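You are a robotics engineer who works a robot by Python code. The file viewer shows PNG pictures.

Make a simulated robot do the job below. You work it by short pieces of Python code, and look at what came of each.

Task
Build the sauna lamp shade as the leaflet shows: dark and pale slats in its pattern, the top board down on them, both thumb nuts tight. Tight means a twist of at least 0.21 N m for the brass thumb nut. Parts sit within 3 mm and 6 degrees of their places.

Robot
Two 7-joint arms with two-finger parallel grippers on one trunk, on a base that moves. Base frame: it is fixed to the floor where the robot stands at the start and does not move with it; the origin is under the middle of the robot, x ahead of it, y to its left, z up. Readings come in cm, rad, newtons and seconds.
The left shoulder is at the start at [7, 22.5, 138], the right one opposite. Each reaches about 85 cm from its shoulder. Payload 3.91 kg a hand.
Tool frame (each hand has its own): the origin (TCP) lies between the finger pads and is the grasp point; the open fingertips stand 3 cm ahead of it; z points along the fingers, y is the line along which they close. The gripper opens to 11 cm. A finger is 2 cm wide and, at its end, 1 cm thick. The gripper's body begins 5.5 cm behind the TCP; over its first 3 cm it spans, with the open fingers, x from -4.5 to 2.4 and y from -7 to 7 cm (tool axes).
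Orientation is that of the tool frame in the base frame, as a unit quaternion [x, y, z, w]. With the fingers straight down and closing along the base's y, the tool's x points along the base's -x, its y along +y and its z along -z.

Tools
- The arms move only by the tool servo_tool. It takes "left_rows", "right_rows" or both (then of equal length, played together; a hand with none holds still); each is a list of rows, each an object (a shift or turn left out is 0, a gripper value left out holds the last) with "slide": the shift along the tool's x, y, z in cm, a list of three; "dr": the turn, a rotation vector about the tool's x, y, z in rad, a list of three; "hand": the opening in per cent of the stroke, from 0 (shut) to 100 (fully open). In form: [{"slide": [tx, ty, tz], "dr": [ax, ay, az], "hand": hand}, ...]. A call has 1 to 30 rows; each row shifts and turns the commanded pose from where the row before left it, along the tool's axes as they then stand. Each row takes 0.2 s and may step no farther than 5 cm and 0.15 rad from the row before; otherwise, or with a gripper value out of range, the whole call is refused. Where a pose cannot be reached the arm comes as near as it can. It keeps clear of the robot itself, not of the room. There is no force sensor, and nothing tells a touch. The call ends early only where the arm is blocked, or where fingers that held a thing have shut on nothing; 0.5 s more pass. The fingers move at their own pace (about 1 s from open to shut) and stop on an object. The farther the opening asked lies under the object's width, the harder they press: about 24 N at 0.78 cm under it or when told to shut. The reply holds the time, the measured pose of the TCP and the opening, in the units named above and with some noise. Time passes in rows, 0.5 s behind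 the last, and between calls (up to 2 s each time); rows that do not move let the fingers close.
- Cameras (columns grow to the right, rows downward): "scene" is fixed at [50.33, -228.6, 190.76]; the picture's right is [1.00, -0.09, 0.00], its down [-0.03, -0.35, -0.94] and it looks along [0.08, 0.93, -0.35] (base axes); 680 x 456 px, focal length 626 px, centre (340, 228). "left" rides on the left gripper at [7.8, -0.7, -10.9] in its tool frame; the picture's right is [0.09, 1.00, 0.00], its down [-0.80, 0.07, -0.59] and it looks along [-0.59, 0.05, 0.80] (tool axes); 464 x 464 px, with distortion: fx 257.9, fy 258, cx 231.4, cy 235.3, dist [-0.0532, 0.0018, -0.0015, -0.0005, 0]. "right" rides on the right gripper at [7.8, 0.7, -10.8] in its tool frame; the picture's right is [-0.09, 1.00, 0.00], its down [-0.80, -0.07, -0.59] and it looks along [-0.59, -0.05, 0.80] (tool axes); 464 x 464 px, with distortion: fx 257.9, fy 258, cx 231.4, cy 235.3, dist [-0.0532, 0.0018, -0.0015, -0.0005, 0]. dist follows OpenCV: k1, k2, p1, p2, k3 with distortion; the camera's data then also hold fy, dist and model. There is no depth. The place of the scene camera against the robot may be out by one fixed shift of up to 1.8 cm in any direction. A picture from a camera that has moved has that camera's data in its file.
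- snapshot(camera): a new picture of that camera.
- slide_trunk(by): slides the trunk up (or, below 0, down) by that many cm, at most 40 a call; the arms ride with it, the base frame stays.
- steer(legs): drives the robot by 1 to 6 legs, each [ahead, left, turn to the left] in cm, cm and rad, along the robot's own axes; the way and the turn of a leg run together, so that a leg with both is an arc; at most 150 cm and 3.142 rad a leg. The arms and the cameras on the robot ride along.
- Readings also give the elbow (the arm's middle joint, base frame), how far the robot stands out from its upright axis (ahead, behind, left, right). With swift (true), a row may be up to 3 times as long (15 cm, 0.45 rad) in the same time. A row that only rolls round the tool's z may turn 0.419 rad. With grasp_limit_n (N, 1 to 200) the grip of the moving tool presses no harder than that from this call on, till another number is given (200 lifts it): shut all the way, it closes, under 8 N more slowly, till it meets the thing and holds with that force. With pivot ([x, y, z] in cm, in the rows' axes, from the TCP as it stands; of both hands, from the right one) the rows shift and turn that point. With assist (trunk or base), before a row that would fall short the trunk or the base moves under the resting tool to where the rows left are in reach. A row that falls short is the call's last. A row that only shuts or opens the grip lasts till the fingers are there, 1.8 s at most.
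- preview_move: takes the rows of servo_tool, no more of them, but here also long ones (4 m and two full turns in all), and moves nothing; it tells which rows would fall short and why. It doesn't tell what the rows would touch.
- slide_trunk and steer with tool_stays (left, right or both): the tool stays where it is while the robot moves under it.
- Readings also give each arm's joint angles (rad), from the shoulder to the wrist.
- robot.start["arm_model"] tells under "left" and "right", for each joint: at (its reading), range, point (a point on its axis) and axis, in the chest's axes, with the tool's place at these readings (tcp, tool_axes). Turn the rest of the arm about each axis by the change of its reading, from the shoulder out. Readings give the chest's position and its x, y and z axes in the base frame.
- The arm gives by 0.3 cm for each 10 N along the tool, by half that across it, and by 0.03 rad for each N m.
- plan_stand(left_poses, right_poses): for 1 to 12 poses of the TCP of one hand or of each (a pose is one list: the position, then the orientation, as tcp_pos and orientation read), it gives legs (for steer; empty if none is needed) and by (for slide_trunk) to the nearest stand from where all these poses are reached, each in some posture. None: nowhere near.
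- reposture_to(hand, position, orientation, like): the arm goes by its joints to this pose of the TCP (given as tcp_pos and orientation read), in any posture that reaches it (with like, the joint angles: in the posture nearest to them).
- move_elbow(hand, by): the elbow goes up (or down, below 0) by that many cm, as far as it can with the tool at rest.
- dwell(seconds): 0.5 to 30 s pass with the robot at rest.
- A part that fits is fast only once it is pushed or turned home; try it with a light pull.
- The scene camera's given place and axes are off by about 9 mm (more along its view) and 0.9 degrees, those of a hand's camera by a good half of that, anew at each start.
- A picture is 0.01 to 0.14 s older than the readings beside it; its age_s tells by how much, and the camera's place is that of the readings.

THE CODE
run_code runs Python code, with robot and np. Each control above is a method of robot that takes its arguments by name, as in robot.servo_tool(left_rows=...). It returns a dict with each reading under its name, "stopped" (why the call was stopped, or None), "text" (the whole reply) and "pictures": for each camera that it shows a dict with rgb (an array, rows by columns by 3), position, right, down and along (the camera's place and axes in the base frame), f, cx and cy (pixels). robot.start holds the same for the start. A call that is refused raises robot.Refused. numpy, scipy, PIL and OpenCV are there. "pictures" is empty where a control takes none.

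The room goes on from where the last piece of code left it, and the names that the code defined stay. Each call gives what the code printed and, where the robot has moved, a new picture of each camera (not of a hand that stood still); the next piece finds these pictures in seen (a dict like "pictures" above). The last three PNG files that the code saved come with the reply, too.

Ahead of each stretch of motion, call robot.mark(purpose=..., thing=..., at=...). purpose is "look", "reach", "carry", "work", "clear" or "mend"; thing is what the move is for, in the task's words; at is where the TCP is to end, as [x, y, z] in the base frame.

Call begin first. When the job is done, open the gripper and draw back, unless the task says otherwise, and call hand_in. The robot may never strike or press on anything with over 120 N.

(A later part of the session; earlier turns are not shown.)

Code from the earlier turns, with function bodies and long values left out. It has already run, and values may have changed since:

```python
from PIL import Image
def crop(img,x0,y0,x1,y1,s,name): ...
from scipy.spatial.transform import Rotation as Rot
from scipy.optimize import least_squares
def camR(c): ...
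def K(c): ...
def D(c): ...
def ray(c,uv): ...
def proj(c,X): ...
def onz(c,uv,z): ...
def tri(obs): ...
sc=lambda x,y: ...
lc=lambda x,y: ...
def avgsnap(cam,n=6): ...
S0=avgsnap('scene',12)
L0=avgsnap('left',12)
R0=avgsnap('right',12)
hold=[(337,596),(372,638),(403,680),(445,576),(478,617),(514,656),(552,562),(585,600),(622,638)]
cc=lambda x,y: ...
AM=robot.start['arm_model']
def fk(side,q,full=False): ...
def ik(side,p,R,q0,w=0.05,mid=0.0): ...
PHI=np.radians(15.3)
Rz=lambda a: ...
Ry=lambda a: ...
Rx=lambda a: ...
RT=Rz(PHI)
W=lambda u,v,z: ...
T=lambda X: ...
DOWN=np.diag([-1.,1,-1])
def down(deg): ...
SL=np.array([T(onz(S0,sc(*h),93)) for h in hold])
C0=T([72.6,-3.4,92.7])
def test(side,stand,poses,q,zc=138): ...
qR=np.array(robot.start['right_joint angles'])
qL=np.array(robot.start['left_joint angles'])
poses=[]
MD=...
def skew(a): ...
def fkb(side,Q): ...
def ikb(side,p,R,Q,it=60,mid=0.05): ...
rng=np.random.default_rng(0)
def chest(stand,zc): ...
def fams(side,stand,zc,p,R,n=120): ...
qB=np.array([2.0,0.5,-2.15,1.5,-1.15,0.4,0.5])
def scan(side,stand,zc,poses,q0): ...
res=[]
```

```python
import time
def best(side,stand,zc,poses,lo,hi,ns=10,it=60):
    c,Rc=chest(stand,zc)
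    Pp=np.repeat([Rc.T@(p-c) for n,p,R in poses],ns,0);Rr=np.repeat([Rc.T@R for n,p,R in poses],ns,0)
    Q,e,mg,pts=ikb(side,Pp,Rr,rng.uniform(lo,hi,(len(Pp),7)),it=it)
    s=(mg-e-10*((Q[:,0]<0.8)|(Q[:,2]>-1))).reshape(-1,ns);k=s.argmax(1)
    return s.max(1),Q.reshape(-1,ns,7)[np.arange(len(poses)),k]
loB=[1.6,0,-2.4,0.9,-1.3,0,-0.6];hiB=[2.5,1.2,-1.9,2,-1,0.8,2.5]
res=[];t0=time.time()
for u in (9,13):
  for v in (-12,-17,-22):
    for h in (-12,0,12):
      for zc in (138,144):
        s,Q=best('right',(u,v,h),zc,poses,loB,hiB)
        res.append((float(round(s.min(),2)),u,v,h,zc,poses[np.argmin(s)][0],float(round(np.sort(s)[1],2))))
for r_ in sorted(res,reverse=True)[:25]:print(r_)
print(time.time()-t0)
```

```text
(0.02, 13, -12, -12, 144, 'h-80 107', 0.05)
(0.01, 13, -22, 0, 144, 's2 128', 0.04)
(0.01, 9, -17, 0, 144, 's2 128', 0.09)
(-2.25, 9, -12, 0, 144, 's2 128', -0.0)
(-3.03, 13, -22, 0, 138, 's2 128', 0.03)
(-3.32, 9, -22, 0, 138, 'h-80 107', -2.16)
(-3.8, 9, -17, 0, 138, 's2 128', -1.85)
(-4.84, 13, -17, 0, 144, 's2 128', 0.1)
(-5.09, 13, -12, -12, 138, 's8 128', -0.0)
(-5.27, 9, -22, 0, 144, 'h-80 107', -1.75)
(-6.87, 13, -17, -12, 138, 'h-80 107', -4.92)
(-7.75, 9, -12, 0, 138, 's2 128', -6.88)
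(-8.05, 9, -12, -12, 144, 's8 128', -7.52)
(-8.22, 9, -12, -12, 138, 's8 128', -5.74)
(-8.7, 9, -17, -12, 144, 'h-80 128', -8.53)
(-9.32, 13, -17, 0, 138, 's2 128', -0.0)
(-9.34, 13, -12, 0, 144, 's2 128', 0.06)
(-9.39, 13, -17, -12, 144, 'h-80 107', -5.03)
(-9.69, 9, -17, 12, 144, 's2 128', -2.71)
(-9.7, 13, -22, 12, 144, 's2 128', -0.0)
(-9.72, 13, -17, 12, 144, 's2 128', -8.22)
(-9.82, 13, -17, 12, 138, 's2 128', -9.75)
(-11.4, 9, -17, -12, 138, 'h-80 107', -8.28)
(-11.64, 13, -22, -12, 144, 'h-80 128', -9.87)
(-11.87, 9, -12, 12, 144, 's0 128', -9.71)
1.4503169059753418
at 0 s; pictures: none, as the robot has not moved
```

```python
def mkposes(zs=(107,114)):
    poses=[]
    for i in (2,0,6,8):
        for z in zs: poses.append((f's{i} {z}',W(SL[i,0],SL[i,1],z),down(90)))
    for a in (80,40,0,-40,-80):
        for z in zs: poses.append((f'h{a} {z}',W(C0[0]-9.9*np.cos(np.radians(a)),C0[1]-9.9*np.sin(np.radians(a)),z),down(90+a)))
    return poses
def best(side,stand,zc,poses,lo,hi,bad,ns=10,it=60):
    c,Rc=chest(stand,zc)
    Pp=np.repeat([Rc.T@(p-c) for n,p,R in poses],ns,0);Rr=np.repeat([Rc.T@R for n,p,R in poses],ns,0)
    Q,e,mg,pts=ikb(side,Pp,Rr,rng.uniform(lo,hi,(len(Pp),7)),it=it)
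    s=(mg-e-10*bad(Q)).reshape(-1,ns);k=s.argmax(1)
    return s.max(1),Q.reshape(-1,ns,7)[np.arange(len(poses)),k]
badB=lambda Q:(Q[:,0]<0.8)|(Q[:,2]>-1)
badA=lambda Q:(Q[:,0]>0.8)|(Q[:,1]<1.5)
loA=[-1.1,2,0,0.9,-1.3,0,-0.6];hiA=[0,2.5,1,2,-.7,0.8,2.5]
poses=mkposes((107,116))
for nm,lo,hi,bad in (('B',loB,hiB,badB),('A',loA,hiA,badA)):
  res=[]
  for u in (9,12,14):
    for v in (8,3,-2,-7,-12,-17,-22,-27,-32):
      for h in (-24,-12,0,12,24,36):
        for zc in (138,):
          s,Q=best('right',(u,v,h),zc,poses,lo,hi,bad)
          res.append((float(round(s.min(),2)),u,v,h,zc,poses[np.argmin(s)][0],float(round(np.sort(s)[1],2))))
  print(nm)
  for r_ in sorted(res,reverse=True)[:14]:print(r_)
```

```text
B
(0.1, 14, -12, -12, 138, 'h-80 107', 0.11)
(0.09, 14, -7, -12, 138, 's8 116', 0.11)
(0.07, 9, -17, 0, 138, 's2 116', 0.14)
(0.05, 14, -22, 0, 138, 's2 116', 0.12)
(0.05, 12, -22, 0, 138, 'h-80 107', 0.06)
(0.02, 12, -12, -12, 138, 'h-80 107', 0.03)
(0.0, 12, -17, 0, 138, 's2 116', 0.13)
(0.0, 12, -32, 12, 138, 's2 116', 0.01)
(0.0, 9, -12, 0, 138, 's2 116', 0.13)
(-0.79, 9, -7, 0, 138, 's8 116', 0.0)
(-0.82, 12, -12, 0, 138, 's2 116', 0.1)
(-0.89, 14, -17, 0, 138, 's2 116', 0.11)
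(-2.4, 14, -32, 12, 138, 's2 116', 0.09)
(-2.55, 12, -7, 0, 138, 's2 116', 0.06)
A
(0.23, 12, 3, 24, 138, 's0 116', 0.32)
(0.21, 12, -2, 24, 138, 'h-80 107', 0.23)
(0.2, 14, 8, 24, 138, 's0 116', 0.22)
(0.19, 14, -2, 24, 138, 's0 116', 0.22)
(0.18, 14, 3, 24, 138, 's0 116', 0.26)
(0.17, 9, -2, 24, 138, 'h-80 107', 0.22)
(0.14, 14, -7, 24, 138, 'h-80 107', 0.19)
(0.13, 12, -7, 24, 138, 'h-80 107', 0.18)
(0.1, 14, 3, 12, 138, 'h-80 107', 0.11)
(0.1, 9, 3, 36, 138, 's0 116', 0.26)
(0.09, 9, -7, 24, 138, 'h-80 107', 0.14)
(0.08, 9, 3, 24, 138, 's8 107', 0.26)
(0.07, 12, 8, 36, 138, 's0 116', 0.21)
(0.05, 14, -12, 24, 138, 'h-80 107', 0.11)
at 0 s; pictures: none, as the robot has not moved
```

```python
def horiz(yaw,tilt=0,sgn=1):
    # fingers along table yaw, tilted down; sgn=1: tool y up (camera on the left), -1: tool y down (camera on the right)
    z=np.array([1.,0,0]);y=np.array([0,0,1.])*sgn;x=np.cross(y,z)
    return Rz(PHI+np.radians(yaw))@Ry(np.radians(tilt))@np.c_[x,y,z]
for st,zc in (((12,-16,0),138),((12,-16,0),120),((12,-2,-20),125)):
  for sg in (1,-1):
    print('==',st,zc,sg)
    for n,p,R in [('G0',W(46,8,97),horiz(0,5,sg)),('G2',W(55,8,114),horiz(-10,0,sg)),('G3',W(71,-11.5,110),horiz(-90,0,sg))]:
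        print(n);fams('left',st,zc,p,R)
```

```text
== (12, -16, 0) 138 1
G0
    [-0.65  0.7  -0.67  1.9   0.96  0.24 -1.08] m 0.5 elbow [  6.  25. 118.]
    [ 2.66  2.33  2.22  1.88  1.15  0.15 -1.01] m 0.24 elbow [ 10.  27. 118.]
G2
    [ 0.08  1.33 -1.24  2.29  1.12 -0.18 -0.89] m 0.22 elbow [ 20.  35. 129.]
    [-0.45  1.21 -0.63  2.3   0.93 -0.11 -0.95] m 0.21 elbow [ 15.  34. 127.]
    [-0.78  0.57 -0.02  2.34  0.24  0.   -1.18] m 0.18 elbow [  3.  23. 119.]
    [ 2.8   1.89  2.37  2.3   0.99 -0.13 -0.93] m 0.16 elbow [ 17.  35. 127.]
G3
    [ 0.99  0.55 -1.3   1.   -0.52  1.08 -0.89] m 0.92 elbow [ 42.  21. 124.]
    [ 1.1   0.59 -1.65  1.05  0.15  1.11 -0.38] m 0.9 elbow [ 42.  22. 126.]
== (12, -16, 0) 138 -1
G0
    [-0.66  0.69 -0.66  1.91  0.95  0.24  2.05] m 0.49 elbow [  6.  25. 118.]
    [2.66 2.33 2.23 1.88 1.15 0.15 2.13] m 0.24 elbow [ 10.  27. 118.]
G2
    [ 0.05  1.33 -1.21  2.29  1.12 -0.17  2.25] m 0.22 elbow [ 20.  35. 129.]
    [-0.53  1.16 -0.53  2.31  0.87 -0.1   2.18] m 0.2 elbow [ 14.  34. 126.]
    [-0.78  0.53  0.    2.34  0.2   0.01  1.95] m 0.18 elbow [  2.  22. 118.]
    [ 2.8   1.89  2.38  2.3   0.99 -0.13  2.21] m 0.17 elbow [ 17.  35. 127.]
G3
    [ 0.98  0.54 -1.24  0.98 -0.63  1.07  2.16] m 0.84 elbow [ 42.  20. 124.]
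    [ 1.19  0.42 -2.14  0.79  1.08  0.98 -2.77] m 0.23 elbow [ 45.  17. 127.]
== (12, -16, 0) 120 1
G0
G2
G3
    [ 1.22  0.77 -1.27  1.39 -0.37  0.94 -0.44] m 1.07 elbow [ 41.  26. 113.]
== (12, -16, 0) 120 -1
G0
G2
G3
    [ 1.07  0.67 -0.93  1.33 -0.8   0.85  2.42] m 0.59 elbow [ 41.  24. 109.]
    [ 1.69  0.66 -2.23  1.32  0.81  0.85 -2.79] m 0.22 elbow [ 44.  24. 122.]
== (12, -2, -20) 125 1
G0
    [-0.89  0.43 -0.79  2.36  1.18  0.3  -1.61] m 0.15 elbow [ 11.  35. 106.]
    [ 2.49  2.55  2.11  2.34  1.47  0.21 -1.57] m 0.0 elbow [ 18.  36. 104.]
G2
G3
    [ 0.65  0.86 -0.66  1.61 -0.56  0.58 -0.66] m 0.9 elbow [ 47.  33. 110.]
    [ 1.27  1.04 -1.64  1.64  0.19  0.64 -0.21] m 0.87 elbow [ 50.  35. 120.]
== (12, -2, -20) 125 -1
G0
    [-0.89  0.43 -0.79  2.36  1.18  0.3   1.53] m 0.15 elbow [ 11.  35. 106.]
    [2.49 2.55 2.11 2.34 1.47 0.21 1.57] m 0.0 elbow [ 18.  36. 104.]
G2
G3
    [ 0.56  0.72 -0.42  1.58 -0.81  0.5   2.33] m 0.65 elbow [ 46.  30. 106.]
    [ 1.83  0.8  -2.57  1.56  0.9   0.47 -2.93] m 0.0 elbow [ 53.  29. 129.]
at 0 s; pictures: none, as the robot has not moved
```

```python
poses=mkposes((107,114))
res=[]
for u in (8,9,10,11,12,13):
    for v in (-12,-14,-16,-18,-20):
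      for h in (-8,-4,0,4):
        for zc in (138,142):
          s,Q=best('right',(u,v,h),zc,poses,loB,hiB,badB,ns=8)
          res.append((float(round(s.min(),2)),u,v,h,zc,poses[np.argmin(s)][0],float(round(np.sort(s)[1],2)),float(round(Q[:,3].min(),2))))
for r_ in sorted(res,reverse=True)[:14]:print(r_)
print()
for r_ in sorted([x for x in res if x[4]==138],reverse=True)[:10]:print(r_)
```

```text
(0.14, 13, -12, -8, 142, 's2 114', 0.18, 0.71)
(0.14, 12, -12, -8, 142, 'h-80 107', 0.15, 0.6)
(0.14, 9, -12, -4, 142, 's2 114', 0.16, 0.45)
(0.13, 12, -16, -4, 142, 's2 114', 0.13, 0.77)
(0.13, 11, -14, -4, 142, 's2 114', 0.17, 0.73)
(0.13, 10, -12, -4, 142, 's2 114', 0.21, 0.54)
(0.13, 10, -14, -4, 142, 'h-80 107', 0.14, 0.63)
(0.12, 13, -14, -8, 138, 's2 114', 0.13, 0.86)
(0.12, 13, -16, -4, 142, 's2 114', 0.17, 0.85)
(0.12, 12, -12, -8, 138, 's2 114', 0.16, 0.68)
(0.12, 12, -14, -4, 142, 's2 114', 0.21, 0.83)
(0.12, 11, -12, -4, 142, 's2 114', 0.2, 0.65)
(0.12, 11, -12, -8, 138, 'h-80 107', 0.12, 0.57)
(0.12, 10, -18, 0, 142, 'h-80 107', 0.12, 0.66)

(0.12, 13, -14, -8, 138, 's2 114', 0.13, 0.86)
(0.12, 12, -12, -8, 138, 's2 114', 0.16, 0.68)
(0.12, 11, -12, -8, 138, 'h-80 107', 0.12, 0.57)
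(0.11, 13, -12, -8, 138, 's2 114', 0.18, 0.78)
(0.11, 9, -12, -4, 138, 's2 114', 0.13, 0.51)
(0.11, 9, -14, -4, 138, 'h-80 107', 0.11, 0.59)
(0.1, 13, -18, -4, 138, 's2 114', 0.11, 0.85)
(0.1, 12, -16, -4, 138, 's2 114', 0.16, 0.86)
(0.1, 11, -14, -4, 138, 's2 114', 0.17, 0.8)
(0.1, 11, -16, -4, 138, 's2 114', 0.12, 0.78)
at 0 s; pictures: none, as the robot has not moved
```

```python
ST=(12.5,-14,-6)
def camtop(yaw,tilt):
    z=np.array([1.,0,0]);x=np.array([0,0,1.]);y=np.cross(z,x)
    return Rz(PHI+np.radians(yaw))@Ry(np.radians(tilt))@np.c_[x,y,z]
for yw,tl,p in ((-30,8,(49,-12,101)),(-30,15,(49,-12,102)),(-40,10,(51,-8,102))):
    print(yw,tl,p);fams('left',ST,138,W(*p),camtop(yw,tl))
for sg in (1,-1):
  for n,p,R in [('G0',W(46,8,97),horiz(0,5,sg)),('G2',W(55,8,114),horiz(-10,0,sg)),('G3',W(71,-11.5,110),horiz(-90,0,sg))]:
    print(sg,n);fams('left',ST,138,p,R)
for p,yw in (((56,-30,118),30),((58,-36,118),60),((66,-43,116),90)):
    print(p);fams('right',ST,138,W(*p),down(yw))
s,Q=best('right',ST,138,poses,loB,hiB,badB)
for a,b,c in zip(poses,s,Q):print(a[0],round(b,2),np.round(c,2))
```

```text
-30 8 (49, -12, 101)
    [ 0.1   0.8  -1.51  2.    1.04 -0.1  -2.76] m 0.24 elbow [ 26.  27. 116.]
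    [-0.84 -0.09 -0.16  2.06 -0.34  0.11  2.86] m 0.14 elbow [  1.   7. 117.]
    [ 2.85  2.43  2.1   2.04  0.73  0.02 -2.89] m 0.11 elbow [ 18.  27. 115.]
-30 15 (49, -12, 102)
    [ 0.19  0.84 -1.58  2.11  1.03 -0.29 -2.78] m 0.22 elbow [ 28.  28. 117.]
    [-0.86 -0.08 -0.2   2.17 -0.27 -0.09  2.87] m 0.13 elbow [  0.   7. 117.]
    [ 2.86  2.4   2.1   2.14  0.71 -0.17 -2.93] m 0.08 elbow [ 18.  27. 115.]
    [ 1.38  0.13 -2.51  2.08 -1.29 -1.95  0.47] m 0.05 elbow [ 51.   7. 131.]
-40 10 (51, -8, 102)
    [ 0.32  1.07 -1.62  2.08  0.85 -0.05 -2.53] m 0.43 elbow [ 30.  32. 123.]
    [ 2.83  2.19  2.28  2.11  0.48  0.05 -2.7 ] m 0.14 elbow [ 20.  32. 120.]
    [-0.68 -0.27  0.25  2.07 -0.93 -0.08  2.93] m 0.07 elbow [  4.   2. 114.]
1 G0
    [-0.76  0.62 -0.61  1.92  1.01  0.29 -1.11] m 0.39 elbow [  8.  26. 119.]
    [ 2.58  2.37  2.24  1.88  1.25  0.17 -1.02] m 0.19 elbow [ 13.  29. 118.]
1 G2
    [-0.05  1.34 -1.24  2.34  1.29 -0.15 -0.97] m 0.17 elbow [ 25.  36. 129.]
    [ 2.71  1.86  2.33  2.35  1.18 -0.11 -0.99] m 0.16 elbow [ 22.  36. 128.]
    [-0.58  1.23 -0.64  2.35  1.11 -0.09 -1.01] m 0.16 elbow [ 20.  36. 128.]
    [-0.93  0.43  0.05  2.4   0.24  0.06 -1.25] m 0.12 elbow [  3.  22. 120.]
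1 G3
    [ 0.88  0.71 -1.19  1.18 -0.46  0.99 -0.85] m 1.01 elbow [ 43.  24. 123.]
    [ 1.05  0.75 -1.62  1.21  0.16  1.02 -0.4 ] m 0.95 elbow [ 44.  25. 126.]
-1 G0
    [-0.76  0.62 -0.61  1.92  1.01  0.29  2.03] m 0.39 elbow [  7.  26. 119.]
    [2.57 2.37 2.24 1.88 1.25 0.17 2.12] m 0.19 elbow [ 13.  29. 118.]
-1 G2
    [-0.29  1.31 -0.97  2.34  1.23 -0.13  2.16] m 0.17 elbow [ 23.  36. 129.]
    [ 2.71  1.86  2.33  2.35  1.18 -0.11  2.15] m 0.16 elbow [ 22.  36. 128.]
    [-0.93  0.51  0.01  2.39  0.33  0.05  1.92] m 0.12 elbow [  4.  25. 121.]
-1 G3
    [ 0.84  0.68 -1.07  1.15 -0.63  0.97  2.17] m 0.84 elbow [ 42.  23. 122.]
    [ 1.28  0.58 -2.27  1.01  1.08  0.83 -2.86] m 0.14 elbow [ 48.  20. 129.]
(56, -30, 118)
    [ 2.21  0.48 -2.15  1.91 -1.14  0.45  2.3 ] m 0.33 elbow [ 38. -51. 154.]
(58, -36, 118)
    [ 2.21  0.59 -2.21  1.84 -1.19  0.44  1.58] m 0.28 elbow [ 37. -54. 153.]
    [-1.01  2.52  1.03  1.82 -1.27  0.39  1.55] m 0.05 elbow [ 37. -55. 151.]
(66, -43, 116)
    [ 2.05  0.54 -2.25  1.42 -1.22  0.47  0.72] m 0.24 elbow [ 40. -53. 149.]
    [ 2.19 -0.4   2.49  1.48  0.97  0.62  2.03] m 0.0 elbow [ 42. -29. 153.]
s2 107 0.17 [ 1.88  1.18 -2.12  1.71 -1.29  0.08  0.41]
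s2 114 0.1 [ 2.23  1.14 -2.34  1.76 -1.36  0.23  0.44]
s0 107 0.26 [ 1.89  0.91 -2.15  1.92 -1.21  0.08  0.86]
s0 114 0.2 [ 2.15  0.9  -2.22  1.98 -1.27  0.25  0.9 ]
s6 107 0.3 [ 1.77  0.44 -2.18  1.12 -1.17  0.39  0.6 ]
s6 114 0.25 [ 1.94  0.43 -2.25  1.17 -1.22  0.51  0.61]
s8 107 0.25 [ 1.72  0.56 -2.2   0.87 -1.21  0.45  0.25]
s8 114 0.18 [ 1.89  0.55 -2.29  0.93 -1.29  0.54  0.25]
h80 107 0.34 [ 1.8   0.3  -2.16  1.3  -1.13  0.35 -0.49]
h80 114 0.31 [ 1.99  0.29 -2.21  1.36 -1.15  0.49 -0.46]
h40 107 0.37 [ 1.85  0.35 -2.14  1.59 -1.1   0.26  0.42]
h40 114 0.35 [ 2.05  0.34 -2.17  1.65 -1.11  0.42  0.46]
h0 107 0.39 [ 1.86  0.21 -2.12  1.62 -1.07  0.27  1.29]
h0 114 0.39 [ 2.06  0.21 -2.13  1.68 -1.07  0.43  1.34]
h-40 107 0.37 [ 1.82 -0.   -2.09  1.39 -1.09  0.34  2.  ]
h-40 114 0.38 [ 2.02  0.   -2.11  1.46 -1.08  0.51  2.05]
h-80 107 0.18 [ 1.71 -0.22 -2.09  0.91 -1.2   0.45  2.48]
h-80 114 0.18 [ 1.9  -0.22 -2.13  1.   -1.2   0.61  2.53]
at 0 s; pictures: none, as the robot has not moved
```

```python
c1,Rc1=chest(ST,138);c0=np.array([.5,0,138.])
def rel(p,R): return Rc1.T@(p-c1)+c0,Rc1.T@R
pL,RL=rel(W(50,-11,101.5),camtop(-35,8))
pR,RR=rel(W(58,-30,118),down(20))
QL=ikb('left',pL-c0,RL,[0.2,0.9,-1.55,2.05,.95,-.1,-2.65],it=80)[0][0]
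QR=ikb('right',pR-c0,RR,[2.21,0.48,-2.15,1.91,-1.14,0.45,2.3],it=80)[0][0]
print(pL,QL,pR,QR)
s=np.linspace(0,1,9)[:,None]
for side,a,b in (('left',qL,QL),('right',qR,QR)):
    p,R,pts,_=fkb(side,a+(b-a)*s);print(np.c_[p+c0,R[:,:,2],pts[:,3]+c0].round(1))
```

```text
[ 36.981   6.903 101.5  ] [ 0.158  0.898 -1.512  2.034  0.931 -0.072 -2.672] [ 46.923 -11.156 118.   ] [ 2.181  0.444 -2.153  1.821 -1.151  0.461  2.429]
[[ 52.4   8.6 128.3   0.   -0.   -1.   31.2  29.2 154.6]
 [ 51.6   3.  118.4  -0.1  -0.2  -1.   34.   31.4 147.8]
 [ 48.5  -2.8 111.4  -0.1  -0.5  -0.8  34.9  33.5 140.7]
 [ 44.9  -7.7 107.5  -0.1  -0.7  -0.6  33.8  35.6 133.9]
 [ 42.  -10.4 106.1  -0.   -0.9  -0.4  30.9  37.7 127.8]
 [ 40.6 -10.4 105.8   0.2  -1.   -0.2  26.6  39.6 122.9]
 [ 40.1  -7.3 105.2   0.4  -0.9  -0.1  21.4  41.5 119.6]
 [ 39.3  -1.3 103.7   0.7  -0.7  -0.1  15.8  43.2 118. ]
 [ 37.    6.9 101.5   0.9  -0.5  -0.1  10.3  44.9 118. ]]
[[ 39.7 -33.3 115.3   0.   -0.   -1.   16.3 -47.4 151.8]
 [ 39.1 -36.8 115.3   0.1   0.2  -1.   10.5 -50.5 147.9]
 [ 39.4 -35.  113.5   0.1   0.4  -0.9   8.2 -52.1 141.9]
 [ 41.  -28.9 112.3   0.1   0.5  -0.8  10.1 -52.2 136. ]
 [ 42.6 -20.4 112.8   0.    0.7  -0.7  15.3 -50.7 132.5]
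 [ 43.  -12.3 114.2  -0.1   0.7  -0.7  22.  -47.8 132.7]
 [ 42.5  -7.1 115.2  -0.2   0.6  -0.8  27.9 -43.9 137.1]
 [ 43.3  -6.6 115.7  -0.2   0.3  -0.9  31.1 -39.  144.5]
 [ 46.9 -11.2 118.   -0.    0.   -1.   30.3 -33.7 153.2]]
at 0 s; pictures: none, as the robot has not moved
```

```python
LOG=[]
def pose(r,side): return np.array(r[side+'_tcp_pos']),Rot.from_quat(r[side+'_orientation']).as_matrix()
LOG.append(dict(name='start',r={k:v for k,v in robot.start.items() if k!='pictures'},pics=dict(left=L0,right=R0,scene=S0)))
LAST=robot.start
def keep(name,r,cams=('left','right','scene')):
    global LAST
    LAST=r
    e=dict(name=name,r={k:v for k,v in r.items() if k!='pictures'},pics={c:avgsnap(c,4) for c in cams});LOG.append(e)
    print(len(LOG)-1,name,'stopped:',r['stopped'],'t',r['time'])
    for s in ('left','right'):
        p,R=pose(r,s);print('  ',s,T(p).round(2),'z',T(R[:,2]).round(3),'y',T(R[:,1]).round(3),'gap',r[s+'_finger_gap'],r[s+'_joint angles'])
    print('   chest',r['chest position'],r['robot x, y, heading'])
    return e
fl=lambda a:[float(x) for x in a]
robot.mark(purpose='look',thing='leaflet and the slots of the base board',at=fl(pL))
r=robot.reposture_to(hand='left',position=fl(pL),orientation=fl(Rot.from_matrix(RL).as_quat()),like=fl(QL))
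keep('left repost',r)
if not r['stopped']:
    robot.mark(purpose='reach',thing='dark slat',at=fl(pR))
    r=robot.reposture_to(hand='right',position=fl(pR),orientation=fl(Rot.from_matrix(RR).as_quat()),like=fl(QR))
    keep('right repost',r);print(r['text'])
```

```text
1 left repost stopped: None t 7.2
   left [ 37.46  -3.11 101.49] z [ 0.712 -0.688 -0.141] y [-0.695 -0.719  0.001] gap 10.98 [0.183, 0.908, -1.548, 2.042, 0.956, -0.073, -2.669]
   right [ 29.85 -42.92 114.84] z [-0.001  0.002 -1.   ] y [0.264 0.965 0.002] gap 11.02 [-0.499, 2.131, 0.367, 2.1, -1.145, 0.316, 2.41]
   chest [0.28, -0.14, 138.04] [-0.04, 0.28, -0.001]
2 right repost stopped: None t 13.6
   left [ 37.5   -2.97 101.49] z [ 0.709 -0.691 -0.139] y [-0.698 -0.716  0.002] gap 10.98 [0.182, 0.904, -1.548, 2.039, 0.958, -0.07, -2.667]
   right [ 42.3  -23.02 117.98] z [-0.002  0.004 -1.   ] y [-0.19   0.982  0.004] gap 11.02 [2.199, 0.445, -2.159, 1.84, -1.14, 0.466, 2.442]
   chest [0.35, 0.18, 137.98] [-0.04, 0.28, -0.001]
time: 13.6
left_tcp_pos: [36.95, 7.03, 101.49]
left_orientation: [0.731, -0.188, 0.635, 0.165]
left_finger_gap: 10.98
left_joint angles: [0.182, 0.904, -1.548, 2.039, 0.958, -0.07, -2.667]
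left_elbow: [10.76, 44.87, 118.33]
right_tcp_pos: [46.87, -11.04, 117.98]
right_orientation: [-0.227, 0.974, 0.002, -0.001]
right_finger_gap: 11.02
right_joint angles: [2.199, 0.445, -2.159, 1.84, -1.14, 0.466, 2.442]
right_elbow: [30.01, -33.82, 153.79]
trunk travel left (down, up): [-87.5, 6.5]
robot x, y, heading: [-0.04, 0.28, -0.001]
stands out: [51.7, 26.5, 51.3, 41.2]
chest position: [0.35, 0.18, 137.98]
chest axes: [[1.0, 0.0, -0.0032], [0.0, 1.0, -0.0005], [0.0032, 0.0005, 1.0]]
at 14 s; pictures: scene, right, left
```

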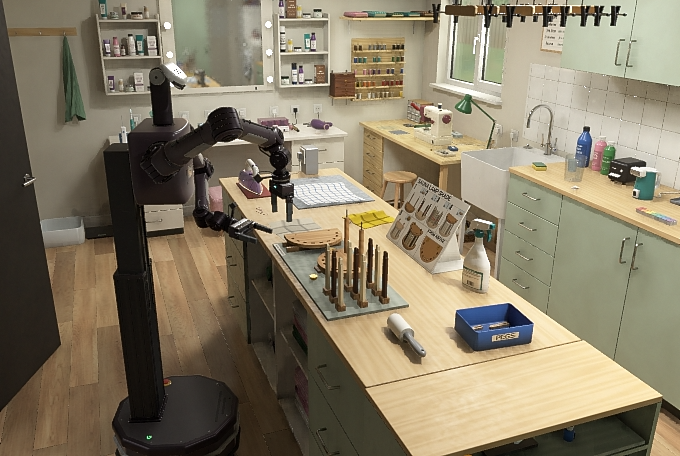

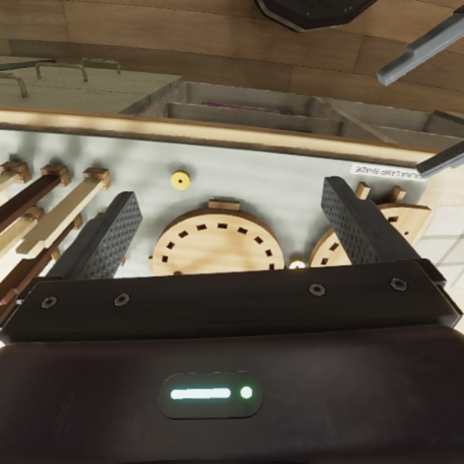

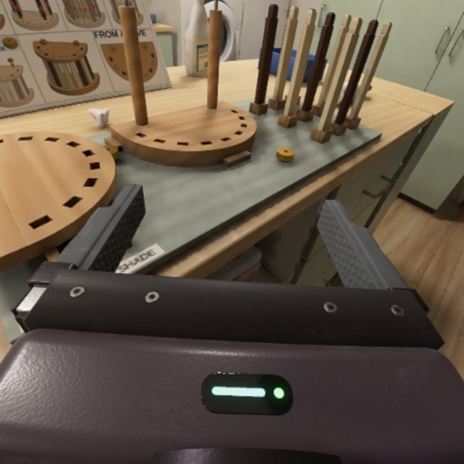

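```python
robot.mark(purpose='reach',thing='dark slat',at=fl(W(58,-30,118)))
r=robot.steer(legs=[[14.87,-11.44,0.162]])
e=keep('stand',r);print(r['text'])
crop(e['pics']['left']['rgb'],0,0,464,280,3,'a.png')
crop(e['pics']['right']['rgb'],0,0,464,280,3,'b.png')
crop(LOG[2]['pics']['left']['rgb'],230,0,410,170,6,'c.png')
```

```text
3 stand stopped: None t 15.8
   left [ 50.1  -10.92 101.35] z [ 0.812 -0.566 -0.143] y [-0.572 -0.82   0.002] gap 10.98 [0.182, 0.904, -1.548, 2.039, 0.958, -0.07, -2.669]
   right [ 58.04 -29.99 117.99] z [-0.006  0.002 -1.   ] y [-0.346  0.938  0.004] gap 11.02 [2.199, 0.445, -2.159, 1.84, -1.14, 0.466, 2.442]
   chest [16.25, -10.09, 138.08] [15.39, -10.38, 0.165]
time: 15.8
left_tcp_pos: [51.2, 2.69, 101.35]
left_orientation: [0.745, -0.128, 0.645, 0.112]
left_finger_gap: 10.98
left_joint angles: [0.182, 0.904, -1.548, 2.039, 0.958, -0.07, -2.669]
left_elbow: [19.03, 35.79, 118.13]
right_tcp_pos: [63.9, -13.61, 117.99]
right_orientation: [-0.305, 0.952, 0.001, -0.003]
right_finger_gap: 11.02
right_joint angles: [2.199, 0.445, -2.159, 1.84, -1.14, 0.466, 2.442]
right_elbow: [50.92, -38.98, 153.56]
trunk travel left (down, up): [-87.6, 6.4]
robot x, y, heading: [15.39, -10.38, 0.165]
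stands out: [51.8, 26.5, 51.3, 41.3]
chest position: [16.25, -10.09, 138.08]
chest axes: [[0.9869, 0.1614, -0.0041], [-0.1614, 0.9869, 0.0001], [0.004, 0.0006, 1.0]]
at 16 s; pictures: scene, right, left, a.png, b.png, c.png
```

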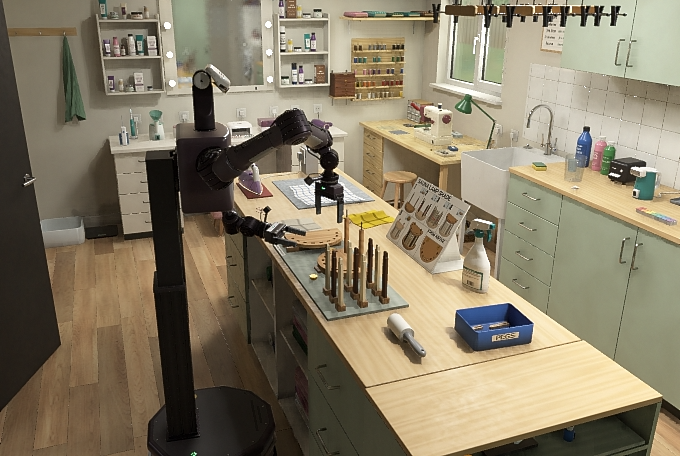

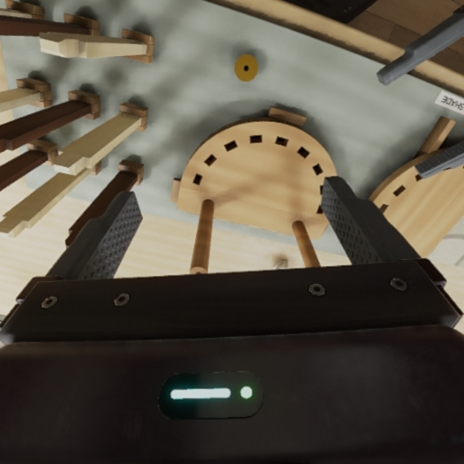

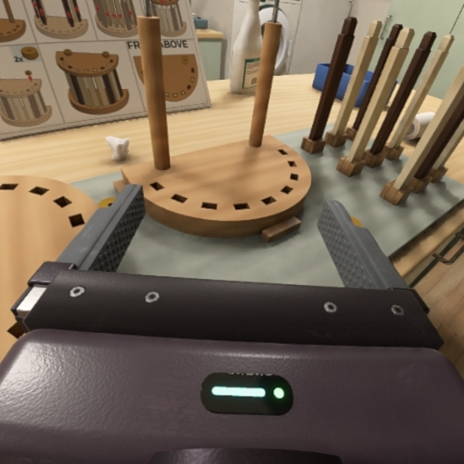

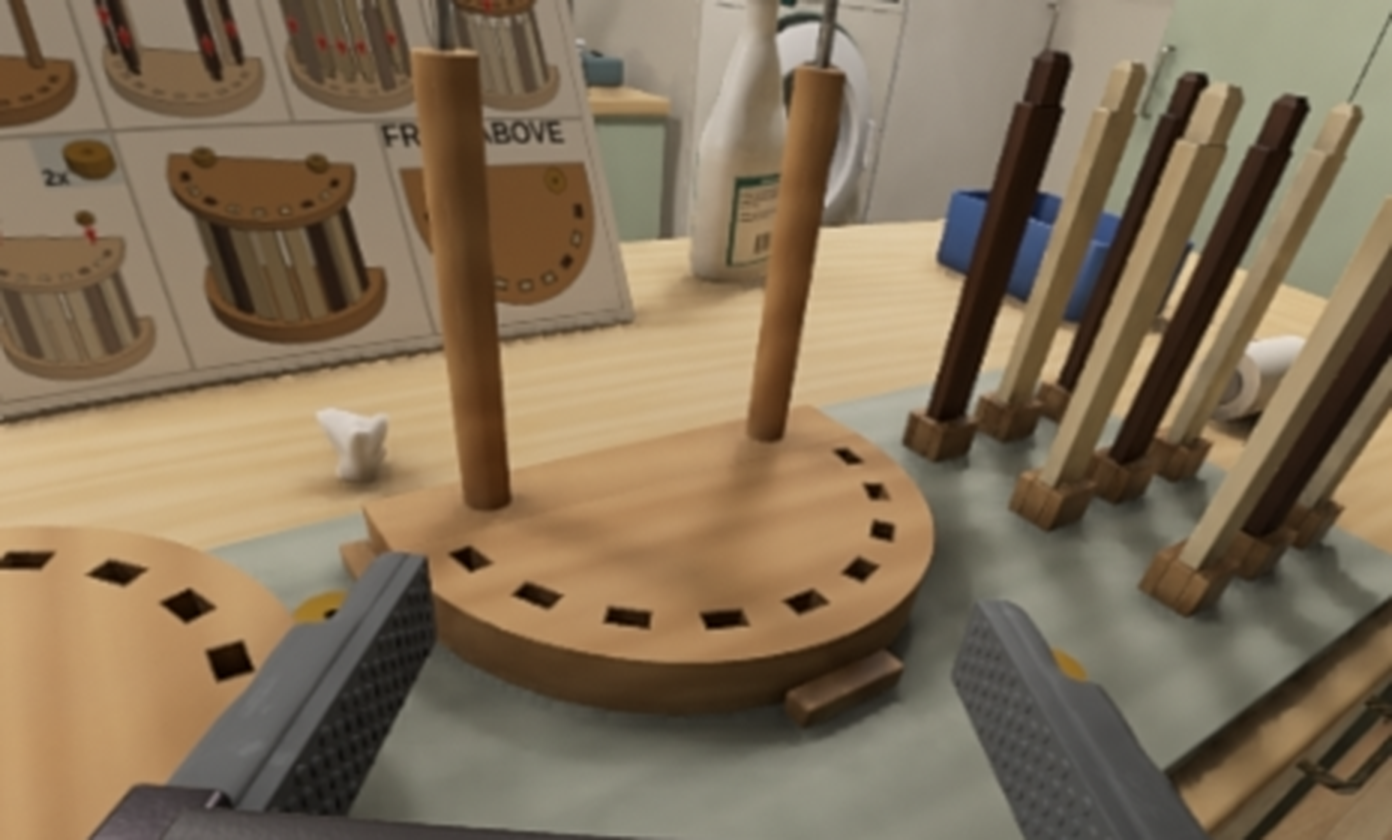

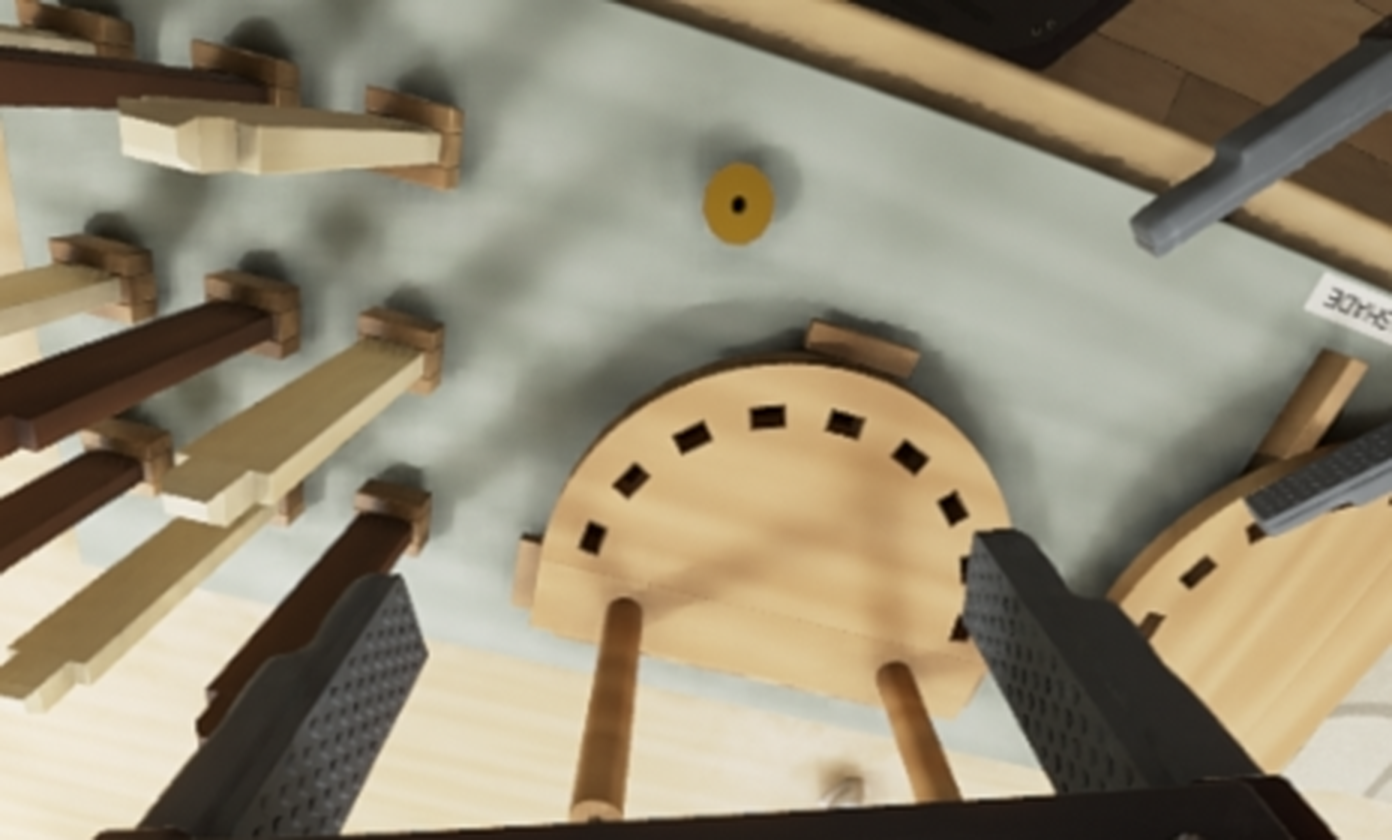

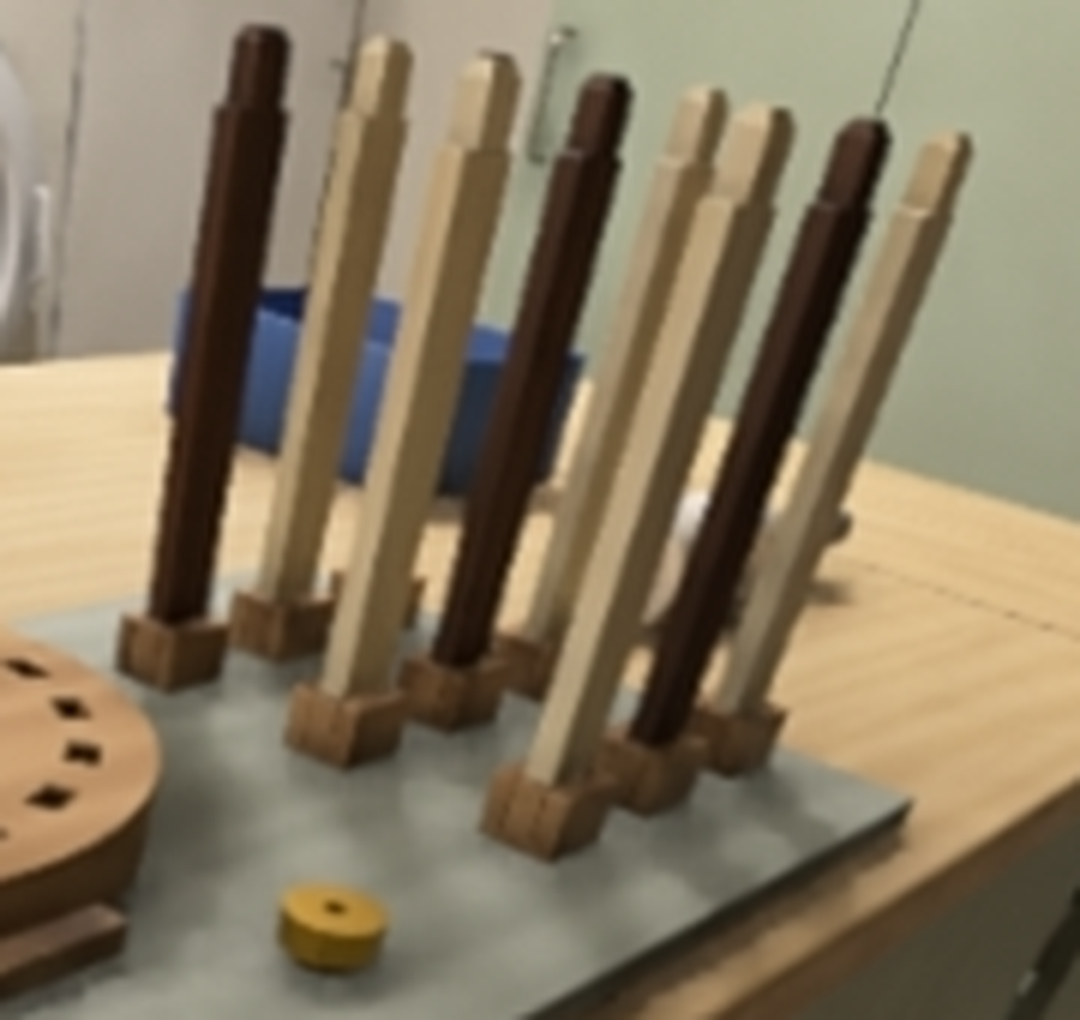

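```python
for s in ('left','right'):
    for e in LOG:
        p,R=pose(e['r'],s);c=e['pics'][s]
        print(s,e['name'],R.T@(c['position']-p),Rot.from_matrix(R.T@camR(c)).as_rotvec().round(4).tolist())
crop(LOG[2]['pics']['left']['rgb'],0,0,464,280,3,'a.png')
crop(LOG[2]['pics']['right']['rgb'],0,0,464,280,3,'b.png')
crop(LOG[2]['pics']['left']['rgb'],0,0,180,120,7,'c.png')
```

```text
left start [  7.84   -0.499 -10.701] [-0.5122, -0.4713, 1.429]
left left repost [  7.795  -1.004 -10.885] [-0.5167, -0.469, 1.43]
left right repost [  7.791  -0.881 -10.893] [-0.5135, -0.4716, 1.4283]
left stand [  7.757  -0.733 -11.019] [-0.513, -0.4689, 1.4273]
right start [  7.57    0.572 -10.999] [-0.4797, -0.5263, 1.5951]
right left repost [  7.632   0.572 -10.814] [-0.4814, -0.5273, 1.5956]
right right repost [  7.746   0.482 -10.92 ] [-0.48, -0.5259, 1.5961]
right stand [  7.88    0.405 -10.818] [-0.4848, -0.5279, 1.5982]
at 16 s; pictures: a.png, b.png, c.png
```

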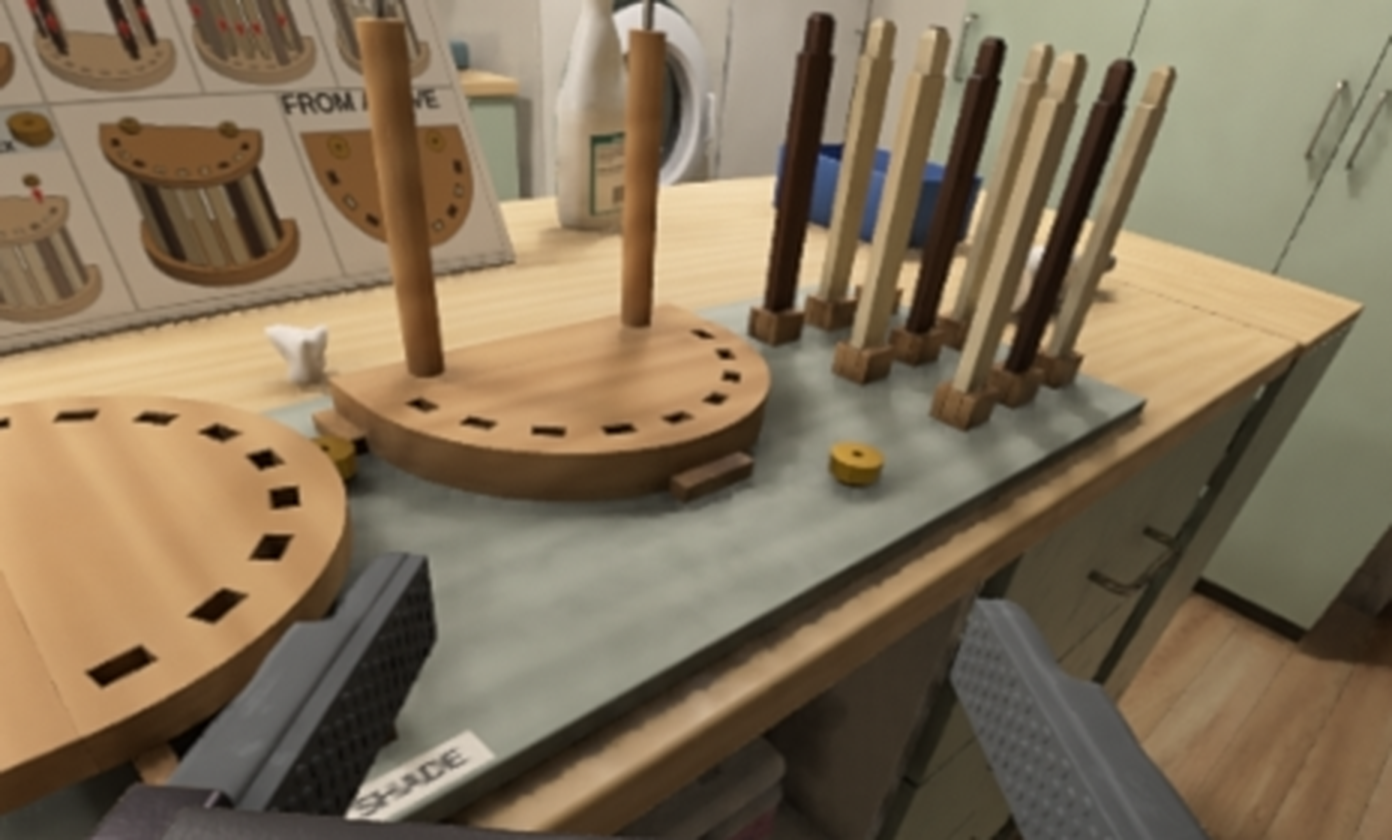

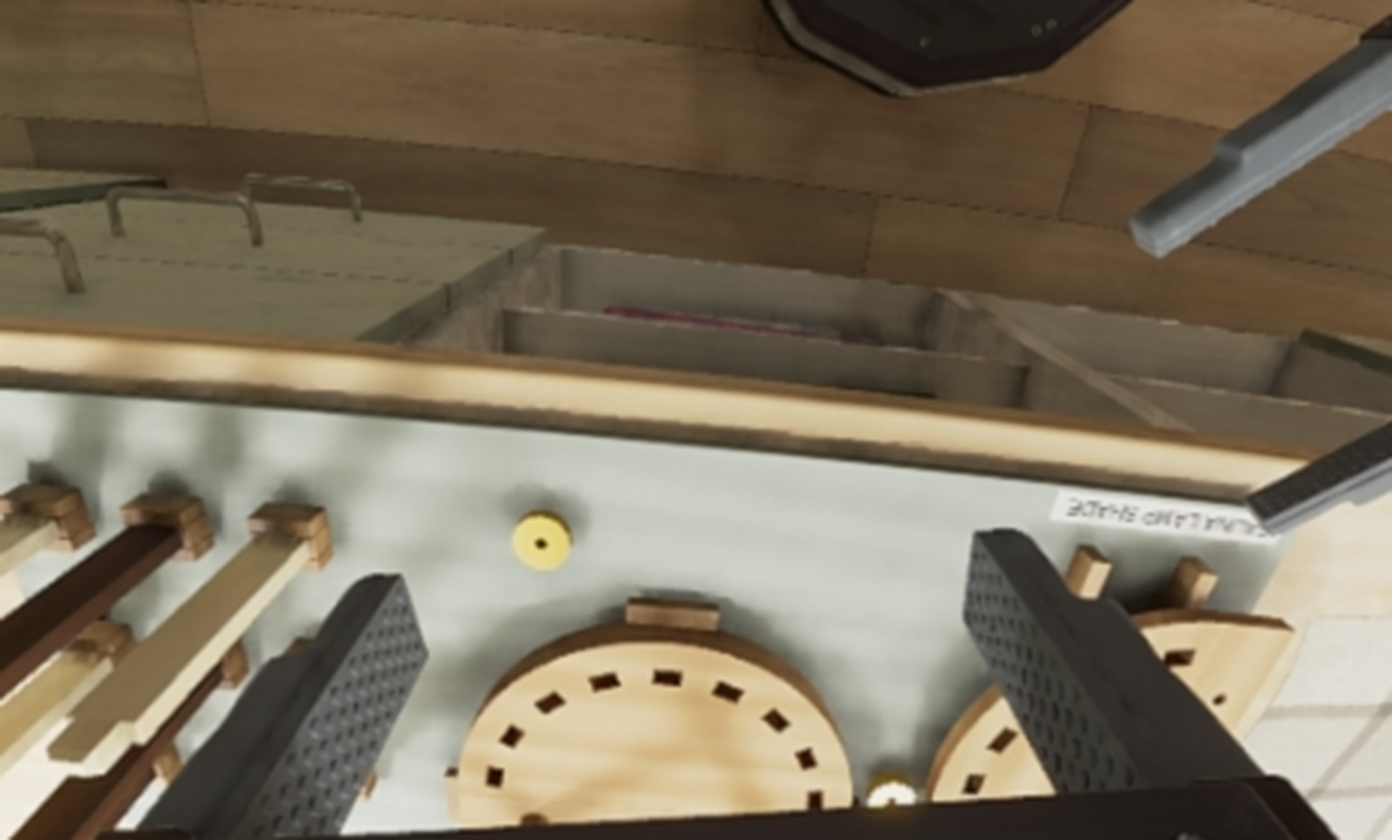

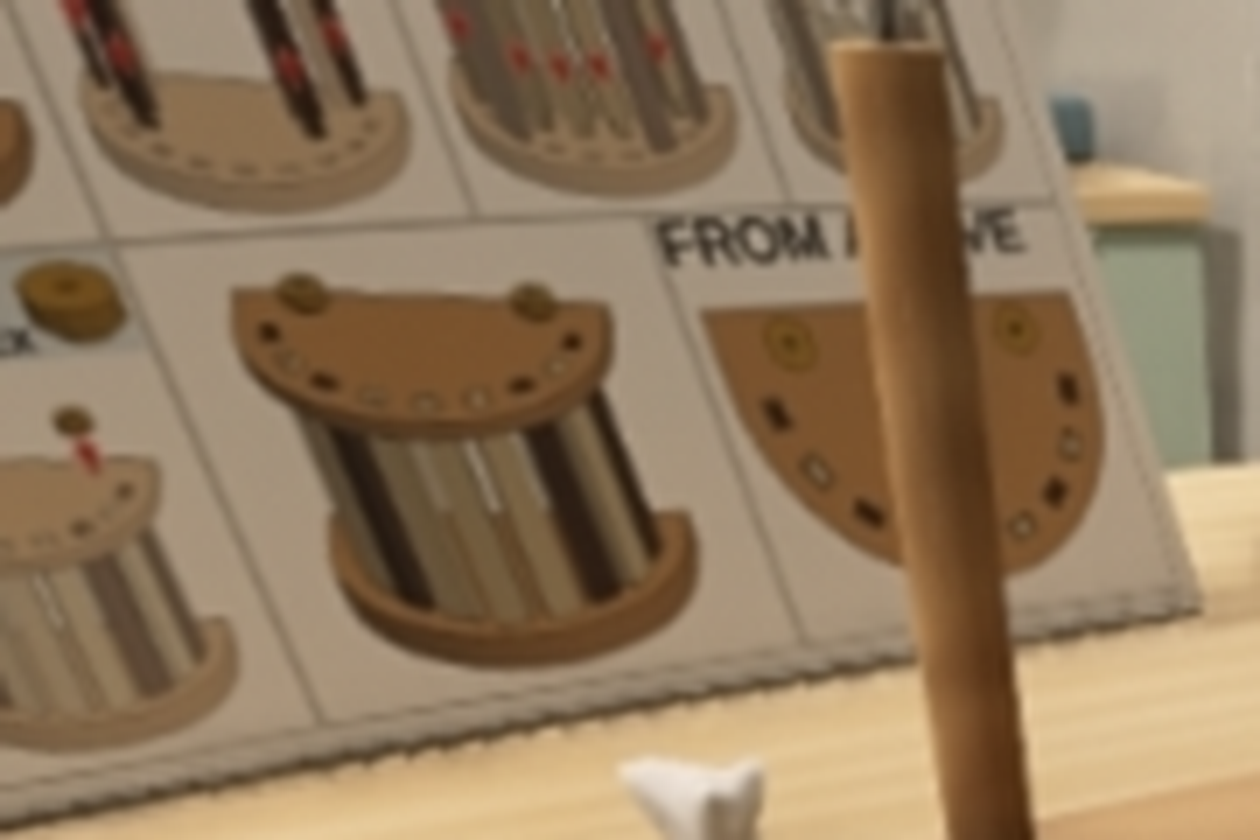

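```python
from scipy import ndimage as ndi
def blob(img,uv,rad=14,dark=True,frac=0.5,up=6):
    g=np.asarray(img,float)[:,:,:2].mean(2);x0=int(round(uv[0]))-rad;y0=int(round(uv[1]))-rad
    xs=x0+np.arange(2*rad*up+1)/up;ys=y0+np.arange(2*rad*up+1)/up
    X,Y=np.meshgrid(xs,ys);w=ndi.map_coordinates(g,[Y,X],order=1,mode='nearest')
    near=(X-uv[0])**2+(Y-uv[1])**2<1.5**2
    k=np.unravel_index(np.argmin(np.where(near,w,1e9)),w.shape);lo=w[k];hi=np.percentile(w,60)
    for it in range(2):
        lab,_=ndi.label(w<lo+(hi-lo)*frac);m=ndi.binary_fill_holes(lab==lab[k])
        d=ndi.distance_transform_edt(~m)/up;hi=np.median(w[(d>1.2)&(d<2.5)])
    return np.array([X[m].mean(),Y[m].mean()]),m.sum()/up**2
c3=lambda x,y:(x/3-.5,y/3-.5)
OBS=[]  # (log index, cam, name, uv, sigma)
def addb(i,cam,d,conv,sig=0.2,**k):
    for n,p in d.items():
        uv,a=blob(LOG[i]['pics'][cam]['rgb'],conv(*p),**k)
        dd=np.linalg.norm(uv-conv(*p))
        if dd<1.5: OBS.append((i,cam,n,uv,sig))
        else: print('skip',i,cam,n,dd,a)
# base slots b0..b8 from the left (+v) to the right; top board slots t0..t8 likewise (t0 is now the near one)
addb(0,'left',dict(b6=(365,479),b5=(397,442),b4=(446,423),b3=(503,422),b2=(558,439),b1=(604,473),b0=(636,516),t0=(899,250),t1=(838,286),t2=(793,338),t3=(769,396)),lc)
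addb(0,'left',dict(t4=(767,453),t5=(783,502),t6=(816,540),t8=(909,570)),lc,sig=0.4,frac=.7)
addb(0,'left',dict(th0=(970,286),th1=(966,531),n1=(297,329),n2=(716,502)),lc,rad=5)
addb(2,'left',dict(b0=(422,404),b1=(478,422),b2=(548,431),b3=(619,428),b4=(677,417),b5=(715,398),b6=(731,376),b7=(725,354),b8=(702,334),t0=(120,666),t1=(217,605),t2=(271,547),t3=(284,497),t4=(264,458),t5=(219,432),t6=(155,418),t7=(77,415)),c3,sig=.25,frac=.6)
addb(2,'left',dict(n1=(856,454)),c3,rad=4,sig=.3)
addb(3,'left',dict(b0=(469,558),b1=(537,595),b2=(628,617),b3=(724,619),b4=(805,601),b5=(860,569),b6=(882,530),b7=(876,491),b8=(847,456),t4=(229,661),t5=(188,605),t6=(117,571)),c3,sig=.25,frac=.6)
addb(2,'right',dict(b8=(494,776),b7=(512,736),b6=(550,702),b5=(605,681),b4=(668,677),b3=(728,691),b2=(776,720),b1=(806,758),t1=(1002,741),t2=(974,783)),c3,frac=.6)
addb(2,'right',dict(n1=(541,543),th0=(1219,699)),c3,rad=5)
addb(3,'right',dict(b8=(593,538),b7=(631,480),b6=(692,437),b5=(768,417),b4=(845,424),b3=(910,457),b2=(953,508)),c3,frac=.6)
addb(3,'right',dict(n1=(738,205)),c3,rad=6)
OBS=[o if not(o[0]==2 and o[1]=='right' and o[2] in('t1','t2')) else (o[0],o[1],{'t1':'t3','t2':'t4'}[o[2]],o[3],.4) for o in OBS]
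names=sorted(set(o[2] for o in OBS))
for n in names:
    ob=[(LOG[o[0]]['pics'][o[1]],o[3]) for o in OBS if o[2]==n]
    if len(ob)>1:
        X,res=tri(ob);print(n,T(X),np.array(res).round(1).tolist())
```

```text
b0 [ 67.205 -12.634  93.408] [[-1.8, -0.6], [-1.0, 0.7], [-1.9, -1.0]]
b1 [ 64.048 -14.002  93.213] [[-2.2, -0.3], [-0.6, 1.4], [-1.3, -0.6], [0.8, 0.7]]
b2 [ 61.264 -16.297  93.239] [[-2.6, -0.8], [-0.4, 1.5], [-0.9, -0.3], [1.0, 0.5], [0.1, 1.5]]
b3 [ 59.582 -19.343  93.231] [[-2.8, -0.9], [-0.1, 1.6], [-0.8, -0.1], [1.2, 0.6], [0.1, 2.0]]
b4 [ 58.996 -22.789  93.184] [[-3.0, -0.9], [0.1, 1.6], [-0.8, 0.0], [1.2, 0.6], [0.3, 2.2]]
b5 [ 59.632 -26.272  93.176] [[-3.1, -0.9], [0.1, 1.6], [-0.7, 0.1], [1.2, 0.7], [0.4, 2.4]]
b6 [ 61.409 -29.323  93.153] [[-3.2, -0.8], [-0.0, 1.5], [-0.6, 0.1], [1.3, 0.6], [0.5, 2.3]]
b7 [ 64.026 -31.684  93.231] [[1.0, 1.1], [0.9, -0.2], [0.7, 0.4], [0.1, 1.6]]
b8 [ 67.335 -32.89   93.217] [[0.8, 1.0], [0.7, -0.2], [0.5, 0.3], [0.2, 1.3]]
n1 [ 52.158 -29.873  92.1  ] [[-3.6, -1.4], [0.2, 1.7], [1.5, 1.1], [0.4, 3.6]]
t0 [54.223  4.492 94.462] [[-1.3, -0.1], [-2.7, 0.3]]
t1 [55.396  1.233 94.479] [[-1.3, -0.2], [-2.5, 0.2]]
t2 [57.619 -1.441 94.504] [[-1.4, -0.3], [-2.4, 0.1]]
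t3 [60.665 -3.211 94.34 ] [[-1.8, -0.3], [-1.4, 1.1], [0.6, 0.8]]
t4 [64.116 -3.837 94.249] [[-1.9, -0.2], [-0.9, 1.4], [-1.6, -1.0], [0.5, 0.4]]
t5 [67.528 -3.188 94.326] [[-1.7, -0.3], [-1.2, 1.0], [-2.0, -1.3]]
t6 [70.518 -1.457 94.336] [[-1.7, -0.2], [-1.4, 1.0], [-1.8, -1.3]]
th0 [56.753  8.644 93.82 ] [[0.0, -0.1], [-0.1, 0.1]]
at 16 s; pictures: none, as the robot has not moved
```

```python
from PIL import ImageDraw
def tile(img,cx,cy,h,s,gam=1.0,pts=None,lines=None,grid=True,hy=None):
    hy=hy or h
    x0=int(round(cx))-h;y0=int(round(cy))-hy
    a=(255*(np.clip(np.asarray(img,float),0,255)/255)**gam).astype(np.uint8)
    im=Image.fromarray(a).crop((x0,y0,x0+2*h,y0+2*hy)).resize((2*h*s,2*hy*s),Image.BICUBIC);d=ImageDraw.Draw(im)
    f=lambda p:((p[0]-x0+.5)*s-.5,(p[1]-y0+.5)*s-.5)
    if grid:
        st=5 if s>=8 else 10 if s>=4 else 20
        for x in range(-(-x0//st)*st,x0+2*h,st): X=f((x,0))[0];d.line([(X,0),(X,6)],fill='red');d.text((X-8,7),str(x),fill='red')
        for y in range(-(-y0//st)*st,y0+2*hy,st): Y=f((0,y))[1];d.line([(0,Y),(6,Y)],fill='red');d.text((8,Y-5),str(y),fill='red')
    for p in (pts if pts is not None else []): X,Y=f(p);d.ellipse([X-1.5,Y-1.5,X+1.5,Y+1.5],fill='cyan')
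    for l in (lines or []):
        col='lime'
        if isinstance(l,tuple): l,col=l
        d.line([f(p) for p in l],fill=col)
    return im
def sheet(ims,name,nc=2):
    w=max(i.width for i in ims);h=max(i.height for i in ims);o=Image.new('RGB',(w*nc,h*(-(-len(ims)//nc))))
    for k,i in enumerate(ims):o.paste(i,(k%nc*w,k//nc*h))
    o.save(name)
Li,Ri=LOG[3]['pics']['left']['rgb'],LOG[0]['pics']['right']['rgb']
sheet([tile(Li,132,202,25,12,.8),tile(Li,330,217,25,12,.8),tile(Ri,130,208,25,12,.8),tile(Ri,335,194,25,12,.8)],'a.png')
sheet([tile(Li,x,y,12,12,.7) for x,y in ((77,291),(152,297),(331,307),(398,310))]+[tile(Ri,x,y,12,12,.7) for x,y in ((49,302),(122,300),(317,290),(399,284))],'b.png',4)
```

```text
at 16 s; pictures: a.png, b.png
```

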